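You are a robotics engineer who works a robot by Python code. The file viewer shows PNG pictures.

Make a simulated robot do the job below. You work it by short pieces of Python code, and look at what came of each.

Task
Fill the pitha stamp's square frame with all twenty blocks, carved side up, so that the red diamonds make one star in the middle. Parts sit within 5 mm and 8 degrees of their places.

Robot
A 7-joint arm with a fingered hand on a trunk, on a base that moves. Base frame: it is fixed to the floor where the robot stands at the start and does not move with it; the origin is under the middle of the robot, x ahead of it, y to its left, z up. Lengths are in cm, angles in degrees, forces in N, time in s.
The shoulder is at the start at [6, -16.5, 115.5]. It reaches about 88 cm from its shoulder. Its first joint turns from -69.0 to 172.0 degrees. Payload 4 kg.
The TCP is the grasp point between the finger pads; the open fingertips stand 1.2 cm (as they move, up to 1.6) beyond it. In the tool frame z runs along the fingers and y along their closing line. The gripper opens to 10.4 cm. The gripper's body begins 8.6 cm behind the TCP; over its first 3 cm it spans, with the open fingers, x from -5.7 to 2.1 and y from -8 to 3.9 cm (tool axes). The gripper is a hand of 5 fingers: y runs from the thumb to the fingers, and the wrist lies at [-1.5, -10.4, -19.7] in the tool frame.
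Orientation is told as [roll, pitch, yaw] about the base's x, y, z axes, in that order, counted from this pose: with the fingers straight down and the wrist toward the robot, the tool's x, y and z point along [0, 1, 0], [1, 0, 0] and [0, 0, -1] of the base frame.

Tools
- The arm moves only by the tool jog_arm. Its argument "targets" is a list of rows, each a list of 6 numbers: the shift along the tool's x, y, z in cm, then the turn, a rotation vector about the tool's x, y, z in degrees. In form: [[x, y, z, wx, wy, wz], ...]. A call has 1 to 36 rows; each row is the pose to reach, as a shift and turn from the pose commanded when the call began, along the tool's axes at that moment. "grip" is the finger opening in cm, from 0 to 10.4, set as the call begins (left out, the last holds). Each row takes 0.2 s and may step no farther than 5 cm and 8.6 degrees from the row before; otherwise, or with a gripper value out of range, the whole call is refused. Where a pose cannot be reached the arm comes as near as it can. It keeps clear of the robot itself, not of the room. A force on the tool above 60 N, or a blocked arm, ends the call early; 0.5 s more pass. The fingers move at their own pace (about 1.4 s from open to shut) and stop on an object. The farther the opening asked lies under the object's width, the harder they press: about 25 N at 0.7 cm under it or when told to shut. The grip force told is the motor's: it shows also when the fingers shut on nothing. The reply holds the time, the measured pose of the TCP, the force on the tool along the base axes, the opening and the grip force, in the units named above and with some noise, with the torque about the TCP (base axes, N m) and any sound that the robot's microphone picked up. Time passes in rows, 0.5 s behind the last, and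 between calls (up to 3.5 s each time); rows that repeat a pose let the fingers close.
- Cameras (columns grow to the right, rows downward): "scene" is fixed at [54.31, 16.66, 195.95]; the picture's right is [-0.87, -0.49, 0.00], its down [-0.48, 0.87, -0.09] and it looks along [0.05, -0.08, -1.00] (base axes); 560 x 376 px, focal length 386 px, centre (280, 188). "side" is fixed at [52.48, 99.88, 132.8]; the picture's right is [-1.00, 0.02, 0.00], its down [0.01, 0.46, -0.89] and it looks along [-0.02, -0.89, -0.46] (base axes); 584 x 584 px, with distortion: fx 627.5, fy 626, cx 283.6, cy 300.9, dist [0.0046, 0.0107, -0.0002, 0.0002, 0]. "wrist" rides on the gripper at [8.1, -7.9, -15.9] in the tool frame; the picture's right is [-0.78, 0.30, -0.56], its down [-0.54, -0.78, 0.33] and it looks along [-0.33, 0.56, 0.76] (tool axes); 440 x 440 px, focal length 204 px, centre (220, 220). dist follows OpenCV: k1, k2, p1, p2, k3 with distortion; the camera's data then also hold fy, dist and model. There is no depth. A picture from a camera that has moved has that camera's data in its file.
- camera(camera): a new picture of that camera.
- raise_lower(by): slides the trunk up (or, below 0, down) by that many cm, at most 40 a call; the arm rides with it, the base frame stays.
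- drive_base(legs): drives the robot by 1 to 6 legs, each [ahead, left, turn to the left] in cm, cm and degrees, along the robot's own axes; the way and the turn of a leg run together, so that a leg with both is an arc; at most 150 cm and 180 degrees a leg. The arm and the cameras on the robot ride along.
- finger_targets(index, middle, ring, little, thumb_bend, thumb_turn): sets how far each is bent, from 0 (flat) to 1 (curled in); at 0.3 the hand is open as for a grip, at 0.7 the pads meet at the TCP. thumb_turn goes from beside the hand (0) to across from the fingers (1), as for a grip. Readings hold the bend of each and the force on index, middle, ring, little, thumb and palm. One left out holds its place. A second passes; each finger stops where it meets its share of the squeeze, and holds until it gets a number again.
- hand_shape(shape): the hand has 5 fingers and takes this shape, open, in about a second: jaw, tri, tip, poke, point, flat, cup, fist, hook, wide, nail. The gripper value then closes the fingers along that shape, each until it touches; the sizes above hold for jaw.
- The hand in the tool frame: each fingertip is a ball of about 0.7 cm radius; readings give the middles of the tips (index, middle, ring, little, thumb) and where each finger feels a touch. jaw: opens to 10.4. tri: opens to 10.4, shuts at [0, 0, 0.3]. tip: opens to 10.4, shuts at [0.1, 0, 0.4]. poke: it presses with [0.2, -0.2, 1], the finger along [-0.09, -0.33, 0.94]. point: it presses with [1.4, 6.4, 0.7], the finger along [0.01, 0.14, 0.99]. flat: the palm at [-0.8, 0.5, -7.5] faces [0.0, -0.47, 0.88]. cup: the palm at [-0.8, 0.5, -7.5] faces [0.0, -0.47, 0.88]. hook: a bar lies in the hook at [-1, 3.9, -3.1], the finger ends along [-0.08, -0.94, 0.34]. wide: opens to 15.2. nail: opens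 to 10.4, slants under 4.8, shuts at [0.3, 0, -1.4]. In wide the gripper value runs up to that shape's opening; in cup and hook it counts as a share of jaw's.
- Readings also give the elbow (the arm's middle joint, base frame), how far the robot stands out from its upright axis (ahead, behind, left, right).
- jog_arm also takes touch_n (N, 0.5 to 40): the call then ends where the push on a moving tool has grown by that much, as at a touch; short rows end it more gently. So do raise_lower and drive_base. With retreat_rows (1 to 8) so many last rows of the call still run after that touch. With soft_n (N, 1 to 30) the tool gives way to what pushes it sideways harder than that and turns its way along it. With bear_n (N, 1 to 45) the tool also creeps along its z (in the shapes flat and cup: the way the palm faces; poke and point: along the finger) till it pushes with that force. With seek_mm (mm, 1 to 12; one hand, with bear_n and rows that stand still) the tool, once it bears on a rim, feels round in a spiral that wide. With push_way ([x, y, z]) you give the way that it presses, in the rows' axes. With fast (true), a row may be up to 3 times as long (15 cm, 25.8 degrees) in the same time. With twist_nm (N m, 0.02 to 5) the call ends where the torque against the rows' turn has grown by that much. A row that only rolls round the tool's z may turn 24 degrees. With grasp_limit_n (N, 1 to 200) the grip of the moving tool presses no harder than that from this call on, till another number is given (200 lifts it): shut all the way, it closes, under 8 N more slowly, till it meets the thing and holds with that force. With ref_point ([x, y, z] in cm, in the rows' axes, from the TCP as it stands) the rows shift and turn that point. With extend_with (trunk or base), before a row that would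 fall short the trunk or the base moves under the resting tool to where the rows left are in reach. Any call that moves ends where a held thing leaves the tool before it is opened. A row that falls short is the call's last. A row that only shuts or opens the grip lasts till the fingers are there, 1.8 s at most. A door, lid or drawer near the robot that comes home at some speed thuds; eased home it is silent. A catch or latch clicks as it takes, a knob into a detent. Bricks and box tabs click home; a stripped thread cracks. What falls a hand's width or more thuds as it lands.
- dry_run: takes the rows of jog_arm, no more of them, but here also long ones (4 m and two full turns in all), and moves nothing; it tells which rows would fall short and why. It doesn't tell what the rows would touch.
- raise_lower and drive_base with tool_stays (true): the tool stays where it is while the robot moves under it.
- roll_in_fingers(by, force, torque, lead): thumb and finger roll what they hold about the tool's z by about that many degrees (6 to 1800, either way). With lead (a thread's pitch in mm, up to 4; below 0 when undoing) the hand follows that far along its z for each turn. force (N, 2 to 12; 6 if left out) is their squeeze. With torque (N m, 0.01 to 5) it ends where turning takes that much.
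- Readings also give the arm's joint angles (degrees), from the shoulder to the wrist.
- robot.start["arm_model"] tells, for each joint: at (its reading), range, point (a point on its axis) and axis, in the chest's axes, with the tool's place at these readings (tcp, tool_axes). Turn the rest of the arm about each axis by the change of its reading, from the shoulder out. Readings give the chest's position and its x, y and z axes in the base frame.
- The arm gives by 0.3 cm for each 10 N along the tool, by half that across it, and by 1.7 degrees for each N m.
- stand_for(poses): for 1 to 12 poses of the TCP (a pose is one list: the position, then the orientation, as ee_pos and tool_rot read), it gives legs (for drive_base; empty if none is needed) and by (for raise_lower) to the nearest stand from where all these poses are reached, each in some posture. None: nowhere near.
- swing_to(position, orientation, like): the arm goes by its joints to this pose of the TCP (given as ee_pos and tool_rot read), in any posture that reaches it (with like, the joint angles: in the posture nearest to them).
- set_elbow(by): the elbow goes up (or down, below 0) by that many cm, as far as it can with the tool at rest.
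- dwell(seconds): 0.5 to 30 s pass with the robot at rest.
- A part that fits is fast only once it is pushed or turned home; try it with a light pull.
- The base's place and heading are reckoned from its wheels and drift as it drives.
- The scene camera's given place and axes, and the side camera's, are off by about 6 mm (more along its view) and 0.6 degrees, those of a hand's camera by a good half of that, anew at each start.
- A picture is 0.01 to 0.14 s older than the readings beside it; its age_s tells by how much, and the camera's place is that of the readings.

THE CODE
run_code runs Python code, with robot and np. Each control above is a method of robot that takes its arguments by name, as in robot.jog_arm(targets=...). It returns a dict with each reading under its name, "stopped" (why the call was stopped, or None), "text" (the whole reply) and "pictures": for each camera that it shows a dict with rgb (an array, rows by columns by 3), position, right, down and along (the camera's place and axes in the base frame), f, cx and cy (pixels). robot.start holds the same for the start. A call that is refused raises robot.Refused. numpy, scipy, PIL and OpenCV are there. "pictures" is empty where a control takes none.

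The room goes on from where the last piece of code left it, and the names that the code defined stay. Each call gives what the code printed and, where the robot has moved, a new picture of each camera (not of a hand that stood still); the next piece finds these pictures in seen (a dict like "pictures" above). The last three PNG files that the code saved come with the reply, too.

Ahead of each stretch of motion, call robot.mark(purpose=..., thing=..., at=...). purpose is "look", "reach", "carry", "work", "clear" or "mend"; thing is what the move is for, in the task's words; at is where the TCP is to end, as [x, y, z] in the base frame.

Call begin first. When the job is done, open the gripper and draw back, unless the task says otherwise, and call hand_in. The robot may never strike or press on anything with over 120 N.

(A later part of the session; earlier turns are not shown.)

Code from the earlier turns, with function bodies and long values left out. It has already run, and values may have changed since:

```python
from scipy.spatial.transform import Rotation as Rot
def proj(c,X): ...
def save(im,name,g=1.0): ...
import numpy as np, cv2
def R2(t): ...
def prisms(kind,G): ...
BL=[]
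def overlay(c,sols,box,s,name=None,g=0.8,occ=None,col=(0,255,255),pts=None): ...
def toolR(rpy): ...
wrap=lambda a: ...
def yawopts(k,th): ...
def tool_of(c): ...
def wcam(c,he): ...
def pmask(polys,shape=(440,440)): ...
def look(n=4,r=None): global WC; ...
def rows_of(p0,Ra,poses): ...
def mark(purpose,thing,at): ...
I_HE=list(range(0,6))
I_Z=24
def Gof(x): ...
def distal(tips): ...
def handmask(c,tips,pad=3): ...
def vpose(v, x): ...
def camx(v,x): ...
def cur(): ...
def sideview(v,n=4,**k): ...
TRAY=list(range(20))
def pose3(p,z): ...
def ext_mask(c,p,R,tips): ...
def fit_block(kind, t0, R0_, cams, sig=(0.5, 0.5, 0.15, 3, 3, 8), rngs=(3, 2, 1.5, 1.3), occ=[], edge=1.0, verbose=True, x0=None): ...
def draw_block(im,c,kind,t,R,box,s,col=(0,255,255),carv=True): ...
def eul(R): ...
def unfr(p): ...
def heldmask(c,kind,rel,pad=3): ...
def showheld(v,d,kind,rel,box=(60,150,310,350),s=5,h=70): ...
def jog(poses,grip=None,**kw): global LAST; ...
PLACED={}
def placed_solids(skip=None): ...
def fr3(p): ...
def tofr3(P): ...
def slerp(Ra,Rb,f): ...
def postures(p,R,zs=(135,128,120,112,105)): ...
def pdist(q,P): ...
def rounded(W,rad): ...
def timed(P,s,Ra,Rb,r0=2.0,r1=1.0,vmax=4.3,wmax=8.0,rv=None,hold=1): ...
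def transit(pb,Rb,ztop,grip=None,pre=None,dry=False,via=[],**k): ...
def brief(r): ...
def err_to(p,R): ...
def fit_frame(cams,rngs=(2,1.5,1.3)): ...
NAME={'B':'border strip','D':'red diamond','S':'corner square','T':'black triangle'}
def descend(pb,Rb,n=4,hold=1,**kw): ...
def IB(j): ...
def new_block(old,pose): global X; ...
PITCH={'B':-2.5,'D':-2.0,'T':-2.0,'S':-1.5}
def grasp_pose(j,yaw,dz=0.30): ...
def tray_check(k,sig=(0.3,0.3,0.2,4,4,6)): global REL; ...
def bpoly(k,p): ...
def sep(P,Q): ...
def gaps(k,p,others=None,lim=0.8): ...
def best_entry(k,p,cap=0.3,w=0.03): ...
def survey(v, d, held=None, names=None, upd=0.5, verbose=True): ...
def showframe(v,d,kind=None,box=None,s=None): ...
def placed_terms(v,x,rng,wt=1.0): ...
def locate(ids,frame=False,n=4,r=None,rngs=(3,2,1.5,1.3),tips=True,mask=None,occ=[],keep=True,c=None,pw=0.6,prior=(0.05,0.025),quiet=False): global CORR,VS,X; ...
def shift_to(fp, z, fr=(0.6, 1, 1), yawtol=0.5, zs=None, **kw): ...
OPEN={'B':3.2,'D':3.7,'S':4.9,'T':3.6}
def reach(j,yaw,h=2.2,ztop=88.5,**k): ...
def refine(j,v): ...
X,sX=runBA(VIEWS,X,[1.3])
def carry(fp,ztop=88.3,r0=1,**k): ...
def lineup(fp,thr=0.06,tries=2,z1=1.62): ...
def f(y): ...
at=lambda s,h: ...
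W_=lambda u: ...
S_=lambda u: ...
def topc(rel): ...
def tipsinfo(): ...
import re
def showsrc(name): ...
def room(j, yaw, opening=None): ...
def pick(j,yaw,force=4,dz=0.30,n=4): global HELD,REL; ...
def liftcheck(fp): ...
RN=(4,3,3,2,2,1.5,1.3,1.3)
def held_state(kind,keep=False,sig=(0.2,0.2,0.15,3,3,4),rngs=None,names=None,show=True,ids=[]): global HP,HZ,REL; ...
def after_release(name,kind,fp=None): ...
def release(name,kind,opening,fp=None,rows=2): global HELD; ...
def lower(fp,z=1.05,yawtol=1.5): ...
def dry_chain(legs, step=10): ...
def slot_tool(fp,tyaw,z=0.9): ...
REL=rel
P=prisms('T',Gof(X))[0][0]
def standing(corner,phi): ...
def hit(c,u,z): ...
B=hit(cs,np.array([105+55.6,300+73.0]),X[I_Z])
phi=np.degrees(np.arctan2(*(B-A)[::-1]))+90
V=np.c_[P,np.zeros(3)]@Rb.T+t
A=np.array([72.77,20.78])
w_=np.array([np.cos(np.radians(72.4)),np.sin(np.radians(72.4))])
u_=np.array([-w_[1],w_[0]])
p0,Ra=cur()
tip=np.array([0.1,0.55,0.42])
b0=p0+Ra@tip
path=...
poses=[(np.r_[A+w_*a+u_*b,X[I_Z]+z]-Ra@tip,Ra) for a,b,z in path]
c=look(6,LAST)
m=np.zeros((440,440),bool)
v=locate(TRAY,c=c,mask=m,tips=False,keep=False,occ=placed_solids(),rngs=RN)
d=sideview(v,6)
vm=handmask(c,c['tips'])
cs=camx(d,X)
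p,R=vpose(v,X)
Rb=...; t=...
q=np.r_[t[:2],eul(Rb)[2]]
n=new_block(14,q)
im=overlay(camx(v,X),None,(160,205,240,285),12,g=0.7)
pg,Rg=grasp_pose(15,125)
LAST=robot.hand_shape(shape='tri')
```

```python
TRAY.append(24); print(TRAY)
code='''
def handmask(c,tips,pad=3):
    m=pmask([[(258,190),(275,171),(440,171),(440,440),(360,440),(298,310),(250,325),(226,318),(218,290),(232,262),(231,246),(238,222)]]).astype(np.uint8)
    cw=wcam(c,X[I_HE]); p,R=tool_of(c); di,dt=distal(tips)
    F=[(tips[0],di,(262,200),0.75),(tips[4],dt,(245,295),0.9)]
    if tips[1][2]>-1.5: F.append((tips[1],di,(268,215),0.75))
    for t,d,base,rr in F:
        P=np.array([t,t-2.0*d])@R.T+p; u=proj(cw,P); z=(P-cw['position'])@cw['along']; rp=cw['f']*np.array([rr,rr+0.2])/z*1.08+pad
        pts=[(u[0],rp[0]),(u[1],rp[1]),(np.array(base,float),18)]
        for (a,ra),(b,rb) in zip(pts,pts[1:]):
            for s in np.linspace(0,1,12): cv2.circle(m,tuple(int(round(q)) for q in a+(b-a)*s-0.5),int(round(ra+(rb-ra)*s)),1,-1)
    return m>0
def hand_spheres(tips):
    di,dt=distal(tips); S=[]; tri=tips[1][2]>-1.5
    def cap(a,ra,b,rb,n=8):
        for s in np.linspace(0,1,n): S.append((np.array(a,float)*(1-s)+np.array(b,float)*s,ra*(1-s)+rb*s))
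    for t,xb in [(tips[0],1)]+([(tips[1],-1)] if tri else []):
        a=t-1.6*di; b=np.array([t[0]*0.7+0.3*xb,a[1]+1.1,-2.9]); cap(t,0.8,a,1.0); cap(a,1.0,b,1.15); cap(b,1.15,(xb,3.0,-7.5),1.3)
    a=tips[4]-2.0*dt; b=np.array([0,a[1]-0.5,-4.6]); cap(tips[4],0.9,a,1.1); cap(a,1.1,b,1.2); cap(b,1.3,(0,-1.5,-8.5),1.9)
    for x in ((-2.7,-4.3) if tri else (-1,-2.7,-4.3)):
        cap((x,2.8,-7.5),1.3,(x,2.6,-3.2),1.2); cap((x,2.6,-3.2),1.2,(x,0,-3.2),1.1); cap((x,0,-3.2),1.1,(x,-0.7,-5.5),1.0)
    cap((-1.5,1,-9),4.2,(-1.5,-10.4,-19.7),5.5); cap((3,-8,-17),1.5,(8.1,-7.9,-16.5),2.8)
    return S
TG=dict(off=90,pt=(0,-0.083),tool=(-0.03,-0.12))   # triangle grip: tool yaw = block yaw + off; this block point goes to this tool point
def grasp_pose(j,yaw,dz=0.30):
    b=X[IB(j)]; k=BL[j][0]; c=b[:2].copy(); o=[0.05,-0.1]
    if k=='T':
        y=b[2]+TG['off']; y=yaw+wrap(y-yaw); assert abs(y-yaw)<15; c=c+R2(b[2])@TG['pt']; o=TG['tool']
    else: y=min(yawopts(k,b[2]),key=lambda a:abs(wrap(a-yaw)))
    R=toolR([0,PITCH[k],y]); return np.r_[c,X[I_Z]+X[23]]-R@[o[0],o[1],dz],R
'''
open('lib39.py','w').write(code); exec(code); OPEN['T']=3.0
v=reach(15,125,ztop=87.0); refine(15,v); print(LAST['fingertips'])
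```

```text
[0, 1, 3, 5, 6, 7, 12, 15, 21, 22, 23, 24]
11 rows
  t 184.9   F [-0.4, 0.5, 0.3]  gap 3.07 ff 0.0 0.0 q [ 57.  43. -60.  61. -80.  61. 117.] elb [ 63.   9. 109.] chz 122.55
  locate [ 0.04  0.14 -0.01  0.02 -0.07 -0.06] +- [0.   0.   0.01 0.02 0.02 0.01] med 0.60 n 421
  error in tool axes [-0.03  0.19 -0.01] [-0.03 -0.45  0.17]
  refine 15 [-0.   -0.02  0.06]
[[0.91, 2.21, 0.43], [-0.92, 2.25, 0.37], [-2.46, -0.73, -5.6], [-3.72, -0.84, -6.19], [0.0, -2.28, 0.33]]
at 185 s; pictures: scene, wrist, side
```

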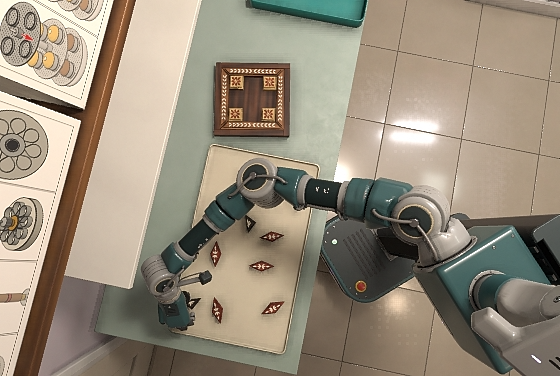

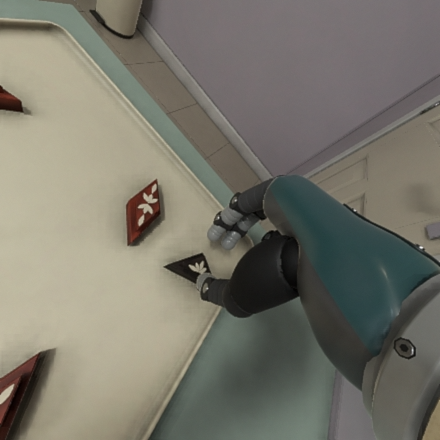

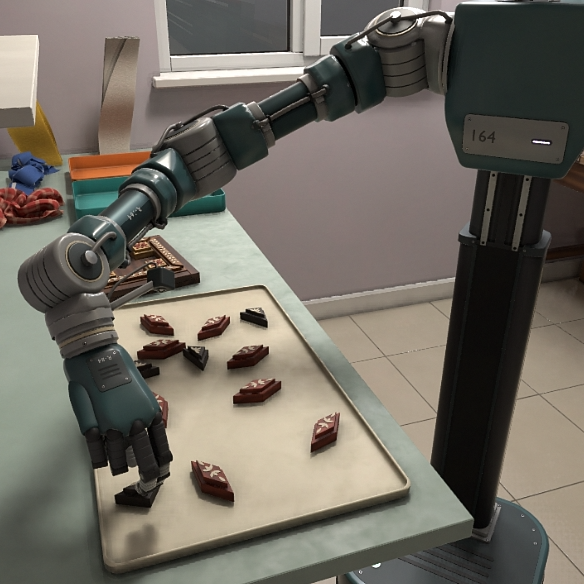

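```python
TG.update(pt=(0,-0.15),tool=(0,-0.1))
s=open('lib32.py').read(); m=re.search(r'^def pick\(.*?(?=^\S|\Z)',s,re.S|re.M).group(0)
m=m.replace("min(r['finger forces'][0],r['finger forces'][4])<1.5","min(r['finger forces'][0]+r['finger forces'][1],r['finger forces'][4])<1.2").replace("sig=(0.3,0.3,0.05,2,2,6))","sig=(0.3,0.3,0.05,2,2,6),rngs=(5,4,3,2,1.5,1.3))").replace("print(LAST['fingertips'][0],LAST['fingertips'][4])","print(LAST['finger forces'],LAST['grip_force'],[LAST['fingertips'][i] for i in (0,1,4)])")
open('lib40.py','w').write(m); exec(m)
v,d=pick(15,125,force=4,dz=0.22)
```

```text
5 rows
  t 186.0   F [-0.9, -0.3, 0.0]  gap 3.07 ff 0.0 0.1 q [ 56.  41. -60.  57. -78.  61. 113.] elb [ 63.  10. 108.] chz 122.55
  locate [-0.1   0.03 -0.03  0.01  0.01 -0.  ] +- [0.   0.   0.01 0.02 0.02 0.01] med 0.78 n 414
  error in tool axes [-0.13  0.09 -0.06] [-0.2   0.36 -0.4 ]
8 rows
  t 188.1   F [0.7, -0.6, 2.3] [0.06, -0.1, 1.18] gap 1.11 ff 2.4 4.3 q [ 56.  41. -60.  58. -79.  61. 114.] elb [ 63.   9. 108.] chz 122.55
   ['touch: [[0.6, 0.47, 0.62], [-0.4, 0.97, 1.12], -, -, [0.01, -1.25, 0.54]]']
  locate [-0.07  0.07  0.09  0.    0.01  0.01] +- [0.   0.   0.01 0.02 0.02 0.01] med 0.66 n 376
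  error in tool axes [-0.04 -0.07 -0.06] [ 0.32 -0.05  0.13]
 fit T [ 0.04 -0.36 -0.    0.42 -0.17  3.74] +- [0.01 0.01 0.01 0.39 0.54 0.26] [(38, 0.36), (30, 0.4), (22, 0.25)]
 block at [67.22 46.73 80.63] [ 0.42 -0.18 38.85]  top centre in tool [-0.01 -0.23  0.28]
[2.4, 1.0, 0.0, 0.0, 4.3, 0.0] 2.6 [[0.91, 0.72, 0.4], [-0.93, 1.23, 0.43], [0.01, -1.77, 0.3]]
at 188 s; pictures: scene, wrist, side, b.png, c.png
```

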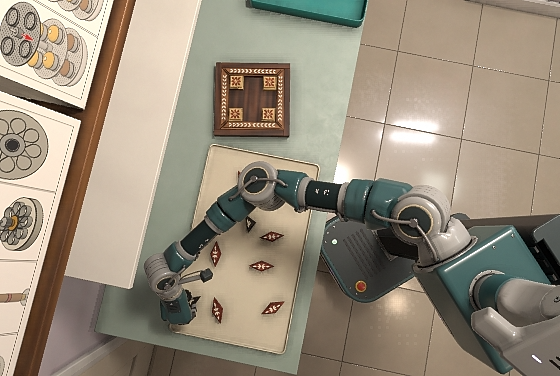

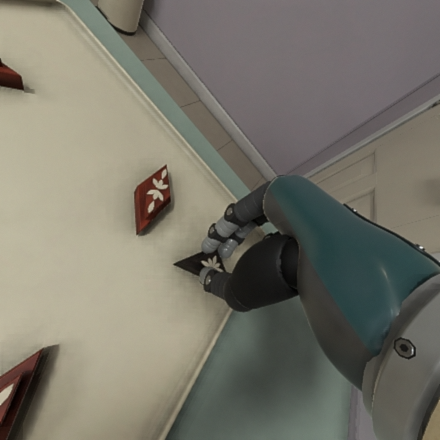

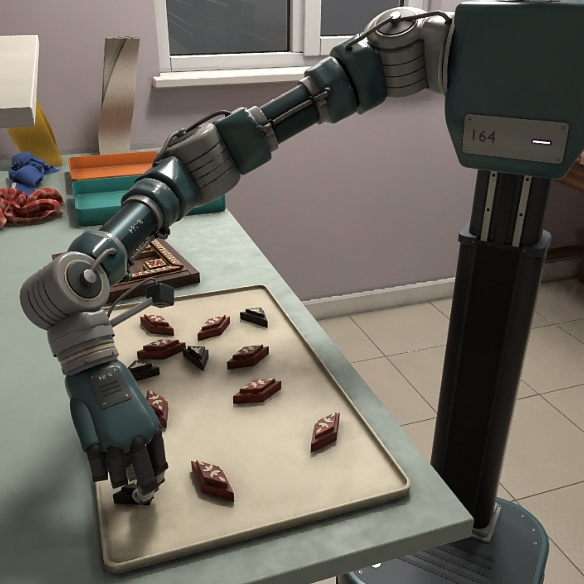

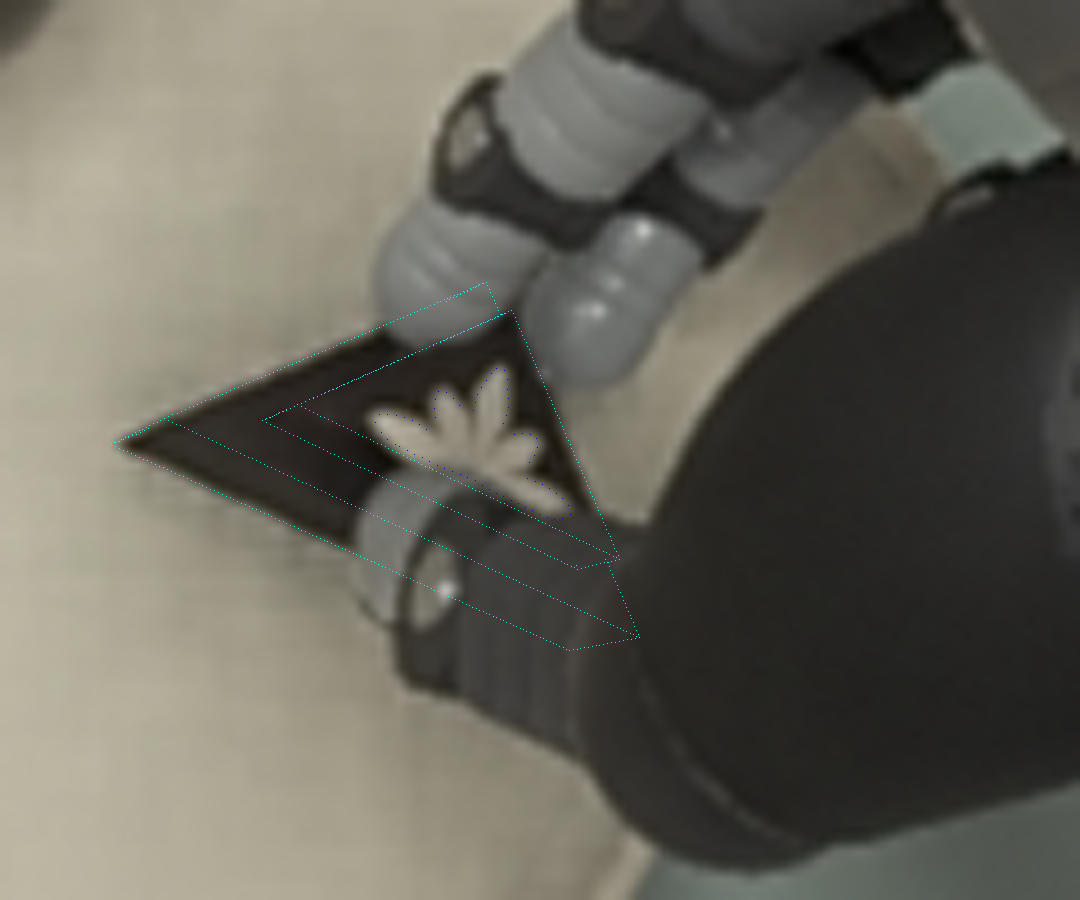

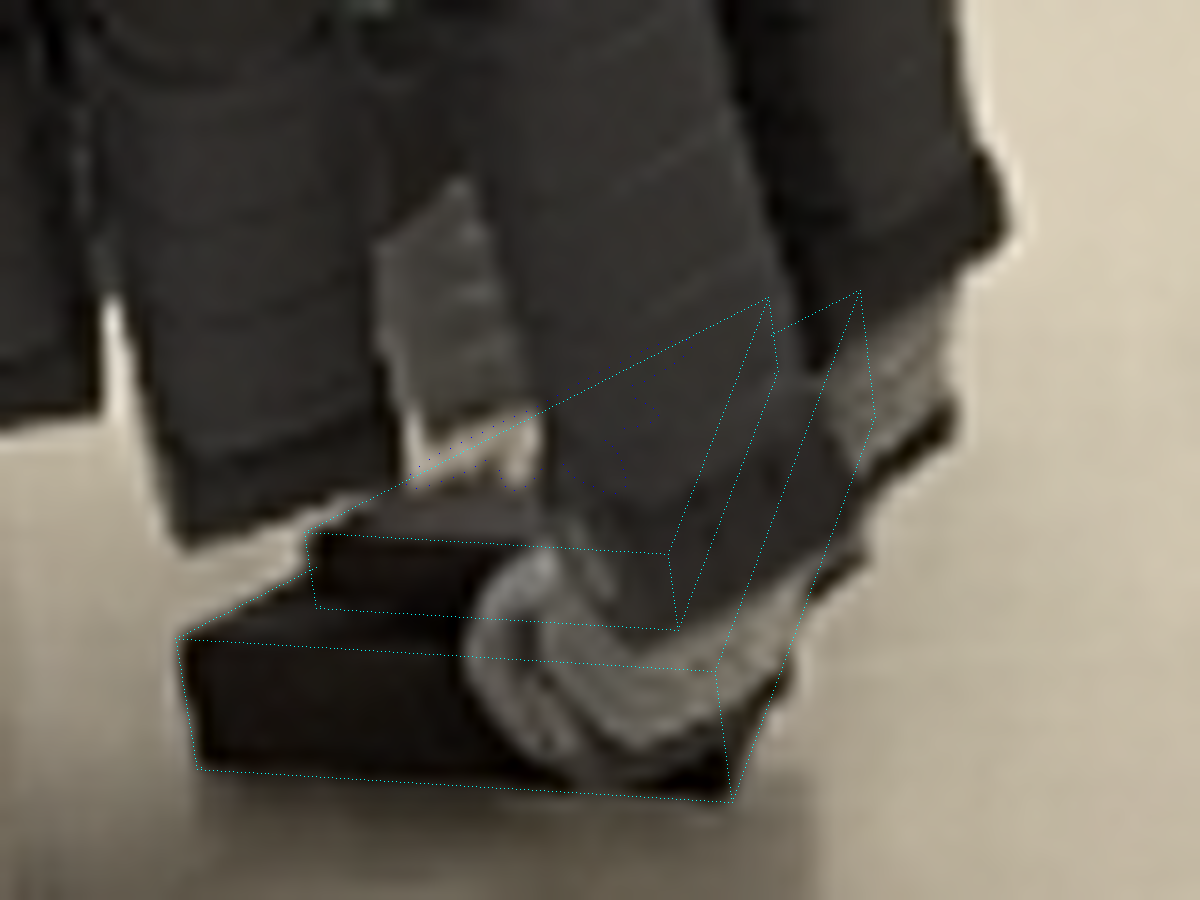

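```python
print({n:np.round(q,2).tolist() for n,(k,q) in PLACED.items()})
code='''
def tri_path(side_yaw,phis,gap=0.25):
    # triangle poses between two squares for several yaw offsets: tips centred, leading tip clear of the border by gap
    n=R2(side_yaw)@[0,1]; t=R2(side_yaw)@[1,0]; out=[]
    bn={90:'BN',180:'BW',-90:'BS',0:'BE'}[side_yaw]; lim=(bpoly(*PLACED[bn])@n).max()
    sq=[bpoly(*PLACED[k]) for k in PLACED if k[0]=='S' and PLACED[k][1][:2]@n<0]
    lo=max((Q@t).max() for Q in sq if Q.mean(0)@t<0); hi=min((Q@t).min() for Q in sq if Q.mean(0)@t>0)
    for ph,g in zip(phis,np.broadcast_to(gap,len(phis))):
        Q=bpoly('T',np.array([0,0,side_yaw+ph])); a=(lo+hi)/2-((Q@t).max()+(Q@t).min())/2; b=lim+g-(Q@n).min()
        out.append(np.r_[a*t+b*n,side_yaw+ph])
    return out
def follow(fps,zs,**kw):
    # the held block goes through these frame poses; the hand only yaws
    p0,Ra=cur(); yaw=eul(Ra@REL[1])[2]; poses=[]
    for fp,z in zip(fps,zs):
        tgt=unfr(np.array(fp,float)); Rb=Rot.from_euler('z',wrap(tgt[2]-yaw),degrees=True).as_matrix()@Ra
        poses.append((np.r_[tgt[:2],X[31]+z]-Rb@REL[0],Rb))
    return jog(poses,**kw)
'''
open('lib41.py','w').write(code); exec(code)
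for q in tri_path(-90,[22,15,8,0]): print(q,gaps('T',q))
fp=tri_path(-90,[22])[0]
ok=liftcheck(fp); print(LAST['finger forces'],LAST['grip_force'],[LAST['fingertips'][i] for i in (0,1,4)])
```

```text
{'BS': [-8.45, -0.05, -89.95], 'BE': [-0.09, -8.46, 0.03], 'BN': [8.44, -0.08, 90.02], 'BW': [-0.08, 8.42, 179.79], 'SNW': [4.97, 5.13, 90.43], 'SEN': [4.97, -5.18, 90.13], 'SWS': [-4.96, 4.99, 89.37], 'SSE': [-5.21, -4.91, 90.23]}
[ -4.89   0.48 -68.  ] {'BS': 0.259, 'SWS': 0.304, 'SSE': 0.265}
[ -5.17   0.34 -75.  ] {'BS': 0.259, 'SWS': 0.194, 'SSE': 0.158}
[ -5.48   0.2  -82.  ] {'BS': 0.259, 'SWS': 0.125, 'SSE': 0.091}
[ -5.87   0.03 -90.  ] {'BS': 0.254, 'SWS': 0.097, 'SSE': 0.067}
3 rows
  t 189.0   F [-0.4, 0.6, -1.1]  gap 0.79 ff 2.9 3.8 q [ 57.  42. -60.  60. -79.  62. 116.] elb [ 62.   9. 109.] chz 122.55
   ['touch: [[0.56, 0.49, 0.57], [-0.4, 0.98, 1.1], -, -, [-0.06, -1.17, 0.49]]']
  locate [ 0.03  0.07  0.05  0.01 -0.01  0.03] +- [0.   0.   0.01 0.02 0.02 0.01] med 0.72 n 374
 fit T [ 0.   -0.   -0.1   0.28  0.52  1.02] +- [0.01 0.01 0.01 0.49 0.58 0.31] [(43, 0.17), (16, 0.4), (27, 0.32)]
 block at [67.21 46.8  81.85] [ 0.67  0.42 39.93]  top centre in tool [-0.01 -0.24  0.38]
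 lift: slid 0.10 turned [-0.24  0.56 -1.01] OK
[2.9, 1.9, 0.0, 0.1, 3.8, 0.1] 3.3 [[0.91, 0.72, 0.4], [-0.74, 1.18, 0.36], [-0.01, -1.6, 0.34]]
at 189 s; pictures: scene, wrist, side, b.png, c.png
```

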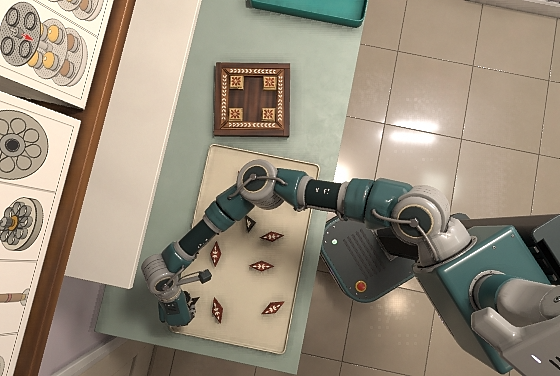

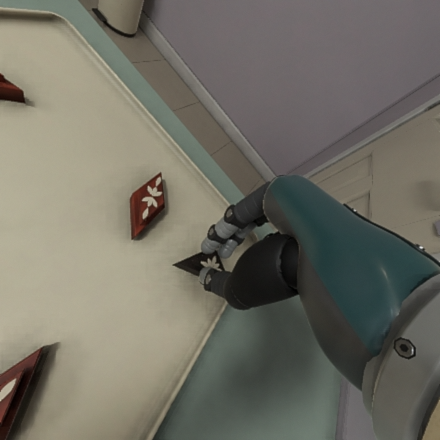

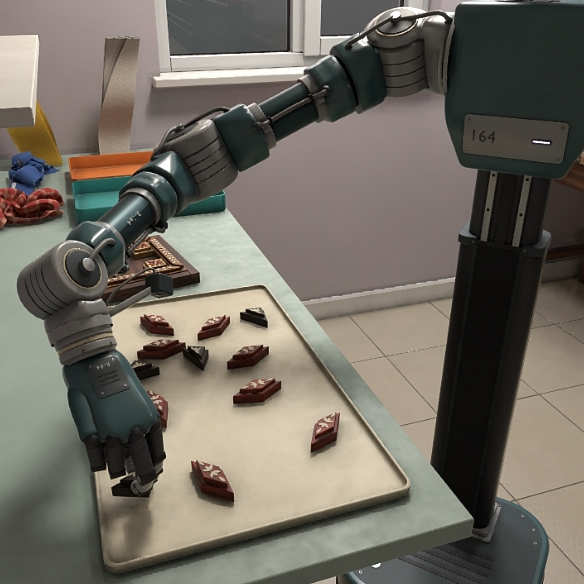

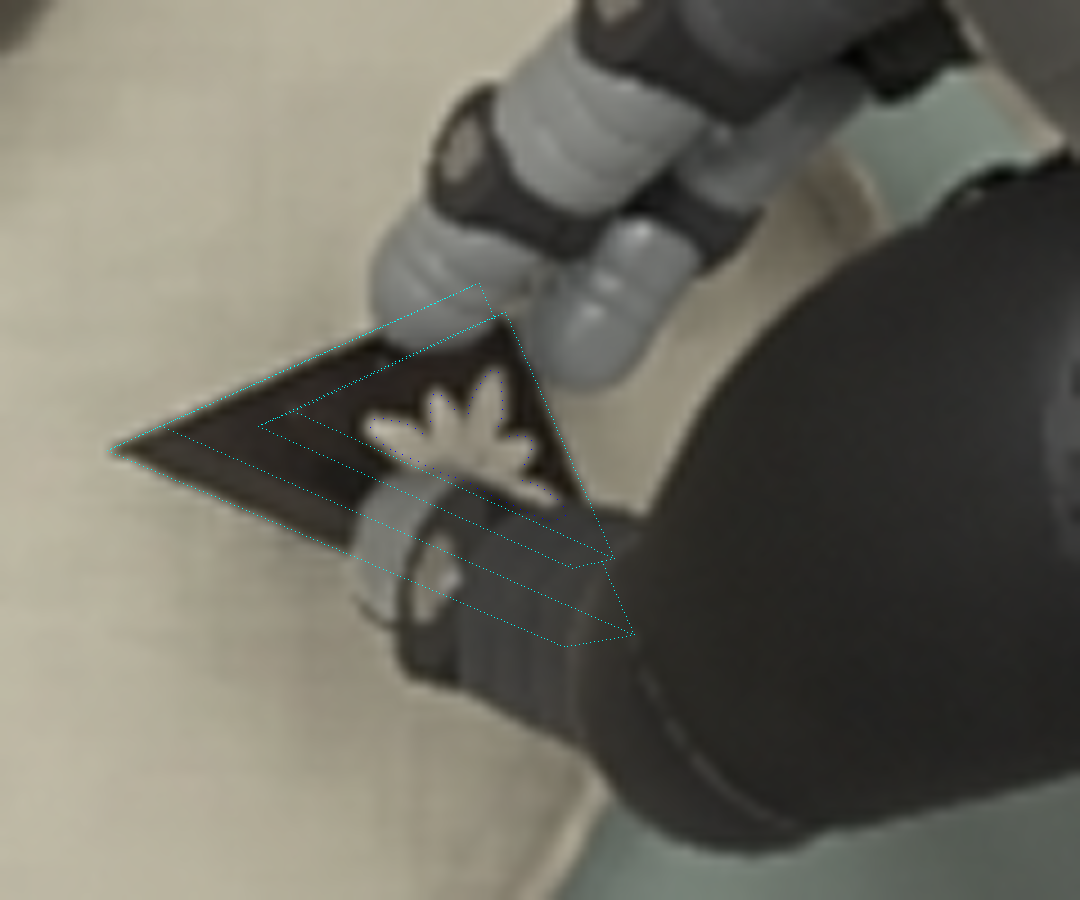

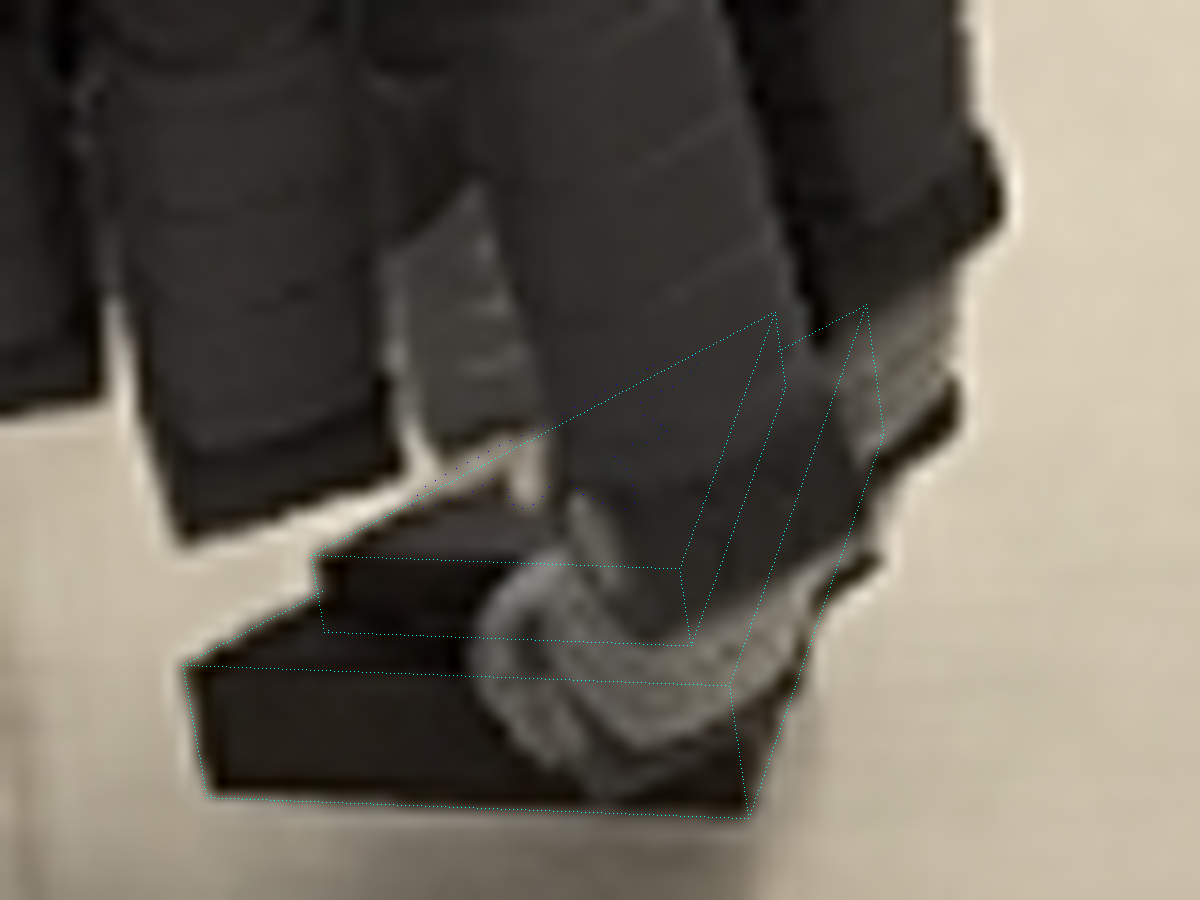

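```python
v,d=carry(fp,ztop=86.6,vmax=3.8); print(LAST['finger forces'],LAST['grip_force'],[LAST['fingertips'][i] for i in (0,1,4)])
```

```text
21 rows
  t 194.0   F [-0.4, -1.0, 0.2]  gap 0.83 ff 2.3 3.1 q [  73.  128. -120.   94.  -23.   20.  103.] elb [ 47. -30. 127.] chz 122.59
   ['touch: [[0.44, 0.43, 0.47], [-0.49, 0.76, 0.53], -, -, [0.07, -0.84, 0.43]]']
  locate [-0.1  -0.07  0.04  0.01  0.08  0.07] +- [0.   0.   0.   0.02 0.02 0.01] med 0.45 n 1780
 fit T [ 0.13  0.1  -0.34  0.12  1.42 -2.24] +- [0.05 0.05 0.05 1.57 1.8  1.32] [(34, 0.21), (14, 0.4)]
 block at [ 77.01 -16.45  83.17] [  0.28   1.44 -41.73]  top centre in tool [-0.13 -0.14  0.73]
 survey {'BS': [0.01, 0.09, -0.01], 'BN': [0.03, 0.04, -0.19], 'BW': [0.02, -0.01, 0.34], 'SNW': [0.03, -0.03, 0.15], 'SWS': [0.0, -0.02, -0.06]}
 IN FRAME [ -4.96   0.29 -70.06] above floor 1.90 tilt [0.28 1.44] {'BS': 0.265, 'SWS': 0.406, 'SSE': 0.082}
[2.3, 0.9, 0.1, 0.1, 3.1, 0.1] 2.3 [[0.89, 0.72, 0.51], [-0.85, 1.04, 0.25], [-0.06, -1.46, 0.28]]
at 194 s; pictures: scene, wrist, side, b.png, c.png
```

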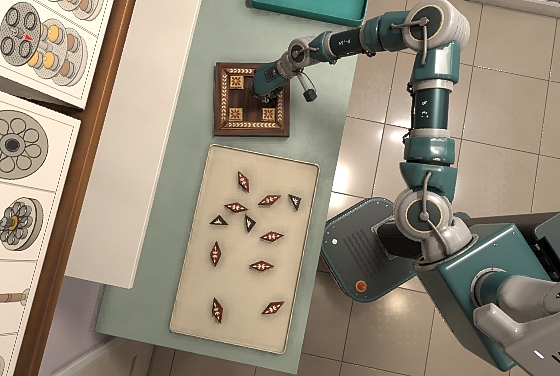

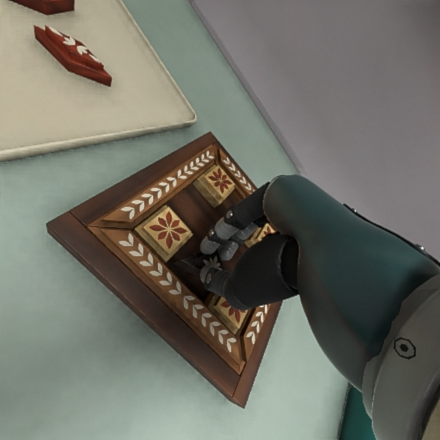

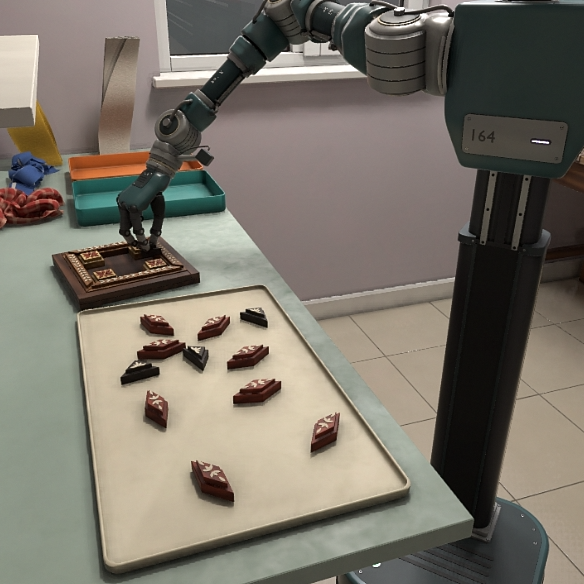

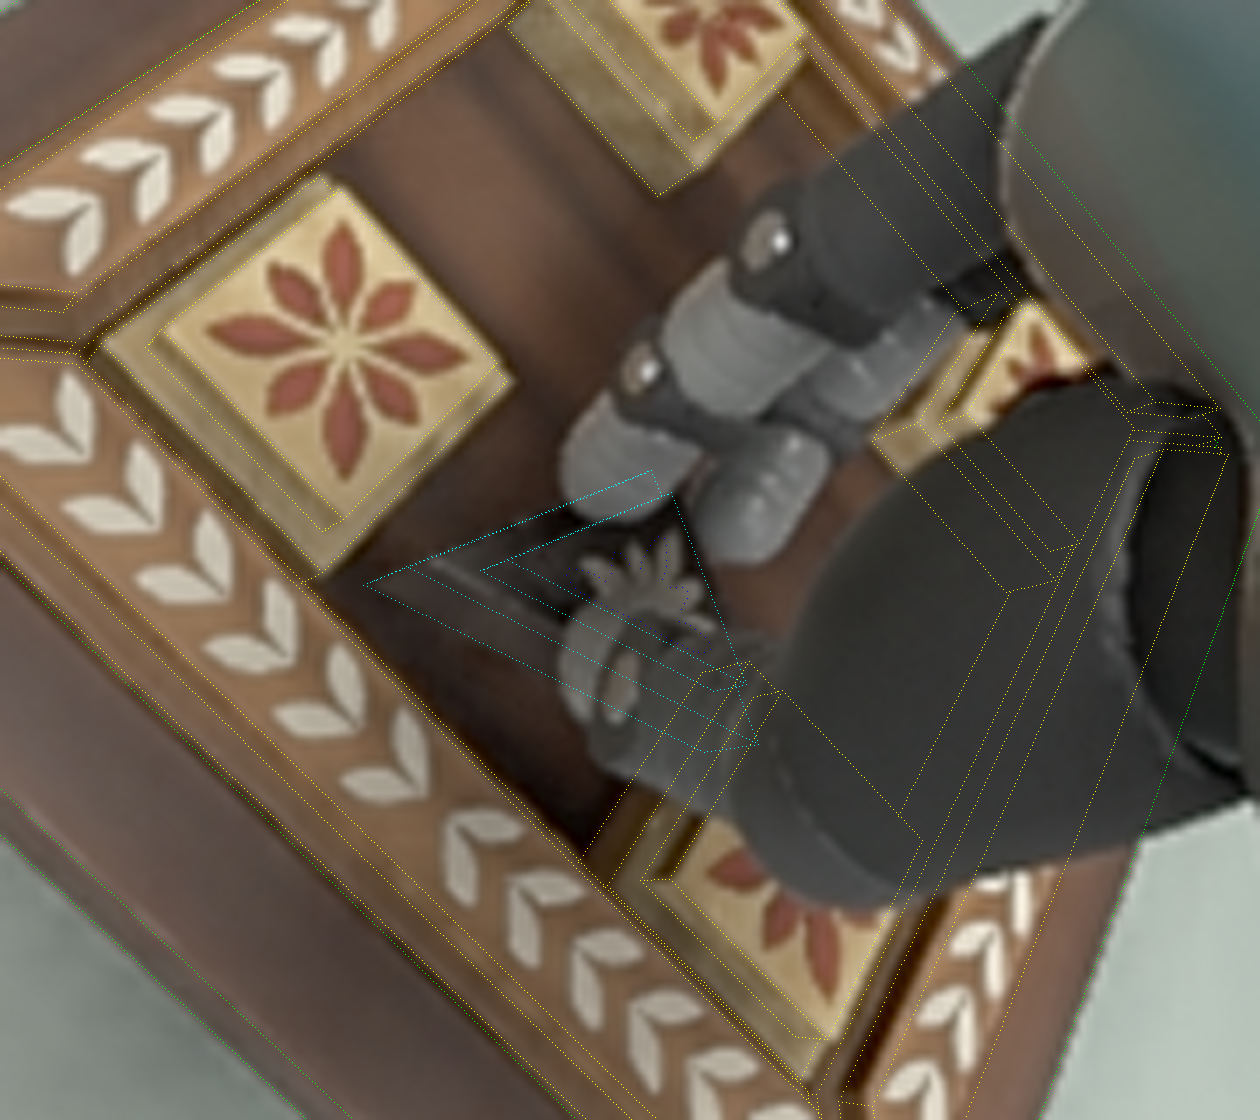

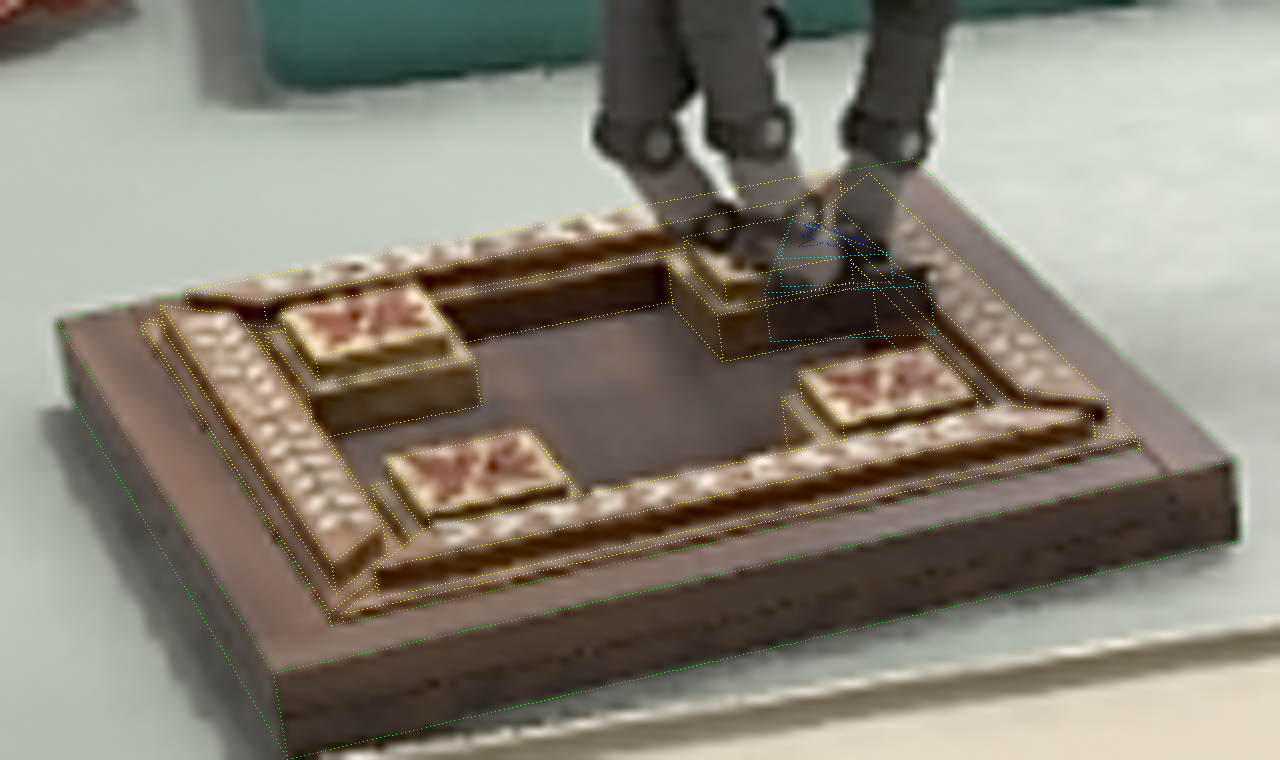

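```python
c=look(12,LAST); occ=placed_solids()
rel=(REL[0]+np.array([0.1,-0.1,-0.3]),REL[1])
v=locate([],frame=True,c=c,mask=heldmask(c,'T',rel),tips=False,rngs=RN,occ=occ,keep=False); d=sideview(v,12)
p,R=vpose(v,X); cw=camx(v,X); cs=camx(d,X)
save(overlay(cw,None,(160,235,240,305),15,g=0.4),'b.png'); save(overlay(cs,None,(130,232,175,270),26,g=0.45),'c.png'); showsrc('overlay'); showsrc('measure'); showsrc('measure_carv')
```

```text
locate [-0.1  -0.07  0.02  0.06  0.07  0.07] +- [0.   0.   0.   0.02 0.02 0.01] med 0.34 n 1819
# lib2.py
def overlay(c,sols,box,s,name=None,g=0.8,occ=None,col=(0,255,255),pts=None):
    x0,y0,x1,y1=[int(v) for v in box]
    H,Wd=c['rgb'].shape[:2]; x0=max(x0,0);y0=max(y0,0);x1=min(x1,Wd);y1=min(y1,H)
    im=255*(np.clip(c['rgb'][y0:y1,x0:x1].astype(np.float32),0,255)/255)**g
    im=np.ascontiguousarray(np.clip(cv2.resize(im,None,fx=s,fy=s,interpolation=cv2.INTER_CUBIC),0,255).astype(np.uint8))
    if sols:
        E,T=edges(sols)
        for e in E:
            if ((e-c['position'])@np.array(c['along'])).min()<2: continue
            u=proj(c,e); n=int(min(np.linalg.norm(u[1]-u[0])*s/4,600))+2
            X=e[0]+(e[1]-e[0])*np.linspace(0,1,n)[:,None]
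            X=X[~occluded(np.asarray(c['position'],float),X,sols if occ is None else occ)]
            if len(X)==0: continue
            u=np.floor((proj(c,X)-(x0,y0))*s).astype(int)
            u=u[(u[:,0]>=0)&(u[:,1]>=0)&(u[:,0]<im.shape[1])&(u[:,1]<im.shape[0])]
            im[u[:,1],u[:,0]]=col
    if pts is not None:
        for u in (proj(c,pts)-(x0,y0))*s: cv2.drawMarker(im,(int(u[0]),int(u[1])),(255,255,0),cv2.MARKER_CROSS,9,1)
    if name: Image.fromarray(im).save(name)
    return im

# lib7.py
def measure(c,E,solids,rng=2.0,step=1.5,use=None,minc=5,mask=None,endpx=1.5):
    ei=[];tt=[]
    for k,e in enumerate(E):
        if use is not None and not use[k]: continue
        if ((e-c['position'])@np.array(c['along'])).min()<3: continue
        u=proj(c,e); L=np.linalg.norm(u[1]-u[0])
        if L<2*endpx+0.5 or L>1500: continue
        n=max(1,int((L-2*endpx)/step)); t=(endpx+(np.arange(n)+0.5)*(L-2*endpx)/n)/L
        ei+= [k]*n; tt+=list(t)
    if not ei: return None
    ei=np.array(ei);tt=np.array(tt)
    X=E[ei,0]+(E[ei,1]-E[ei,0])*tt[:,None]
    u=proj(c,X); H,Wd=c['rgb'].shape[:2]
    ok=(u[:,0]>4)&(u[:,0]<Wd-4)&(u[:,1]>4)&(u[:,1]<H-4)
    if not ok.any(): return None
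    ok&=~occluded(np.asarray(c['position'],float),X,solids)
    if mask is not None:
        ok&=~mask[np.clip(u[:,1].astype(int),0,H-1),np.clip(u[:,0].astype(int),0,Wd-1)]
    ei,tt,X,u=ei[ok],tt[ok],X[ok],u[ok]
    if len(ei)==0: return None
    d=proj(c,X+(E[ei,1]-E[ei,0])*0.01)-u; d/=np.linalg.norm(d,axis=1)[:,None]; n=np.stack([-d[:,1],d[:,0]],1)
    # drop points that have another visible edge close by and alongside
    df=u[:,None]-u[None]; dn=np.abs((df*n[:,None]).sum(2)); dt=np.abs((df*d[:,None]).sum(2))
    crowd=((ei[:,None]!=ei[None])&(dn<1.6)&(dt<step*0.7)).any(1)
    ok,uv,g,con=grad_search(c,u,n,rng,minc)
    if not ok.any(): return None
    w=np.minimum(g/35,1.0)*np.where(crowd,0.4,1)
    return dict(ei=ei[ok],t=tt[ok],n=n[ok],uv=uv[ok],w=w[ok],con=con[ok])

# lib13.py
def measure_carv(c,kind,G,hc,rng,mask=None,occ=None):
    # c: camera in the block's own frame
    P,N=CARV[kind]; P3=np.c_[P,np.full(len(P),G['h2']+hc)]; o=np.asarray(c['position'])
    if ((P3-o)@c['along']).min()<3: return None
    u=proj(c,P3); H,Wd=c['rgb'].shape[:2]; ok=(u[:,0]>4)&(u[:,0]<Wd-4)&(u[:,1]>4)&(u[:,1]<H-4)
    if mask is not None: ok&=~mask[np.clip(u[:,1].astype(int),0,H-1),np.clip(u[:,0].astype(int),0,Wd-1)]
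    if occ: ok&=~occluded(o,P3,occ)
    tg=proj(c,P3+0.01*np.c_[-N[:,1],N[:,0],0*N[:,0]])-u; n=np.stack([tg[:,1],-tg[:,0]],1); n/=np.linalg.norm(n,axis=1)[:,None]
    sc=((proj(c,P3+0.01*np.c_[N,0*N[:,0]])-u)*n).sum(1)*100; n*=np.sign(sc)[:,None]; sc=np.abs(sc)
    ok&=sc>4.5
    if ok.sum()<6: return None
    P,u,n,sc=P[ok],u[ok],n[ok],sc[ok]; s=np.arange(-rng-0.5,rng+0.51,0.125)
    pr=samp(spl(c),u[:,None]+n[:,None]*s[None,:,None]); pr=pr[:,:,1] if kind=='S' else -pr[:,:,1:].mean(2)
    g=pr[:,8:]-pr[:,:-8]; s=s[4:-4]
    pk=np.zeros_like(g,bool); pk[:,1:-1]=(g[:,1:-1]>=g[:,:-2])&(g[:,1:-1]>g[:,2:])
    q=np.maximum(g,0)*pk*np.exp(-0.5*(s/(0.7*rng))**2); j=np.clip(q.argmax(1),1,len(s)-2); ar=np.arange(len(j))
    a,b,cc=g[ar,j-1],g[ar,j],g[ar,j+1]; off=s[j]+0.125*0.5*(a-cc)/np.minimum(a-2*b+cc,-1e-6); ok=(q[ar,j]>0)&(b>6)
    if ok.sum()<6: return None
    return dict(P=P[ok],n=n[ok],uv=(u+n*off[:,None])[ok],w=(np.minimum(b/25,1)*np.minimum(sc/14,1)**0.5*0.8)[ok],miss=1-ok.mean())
at 194 s; pictures: b.png, c.png
```

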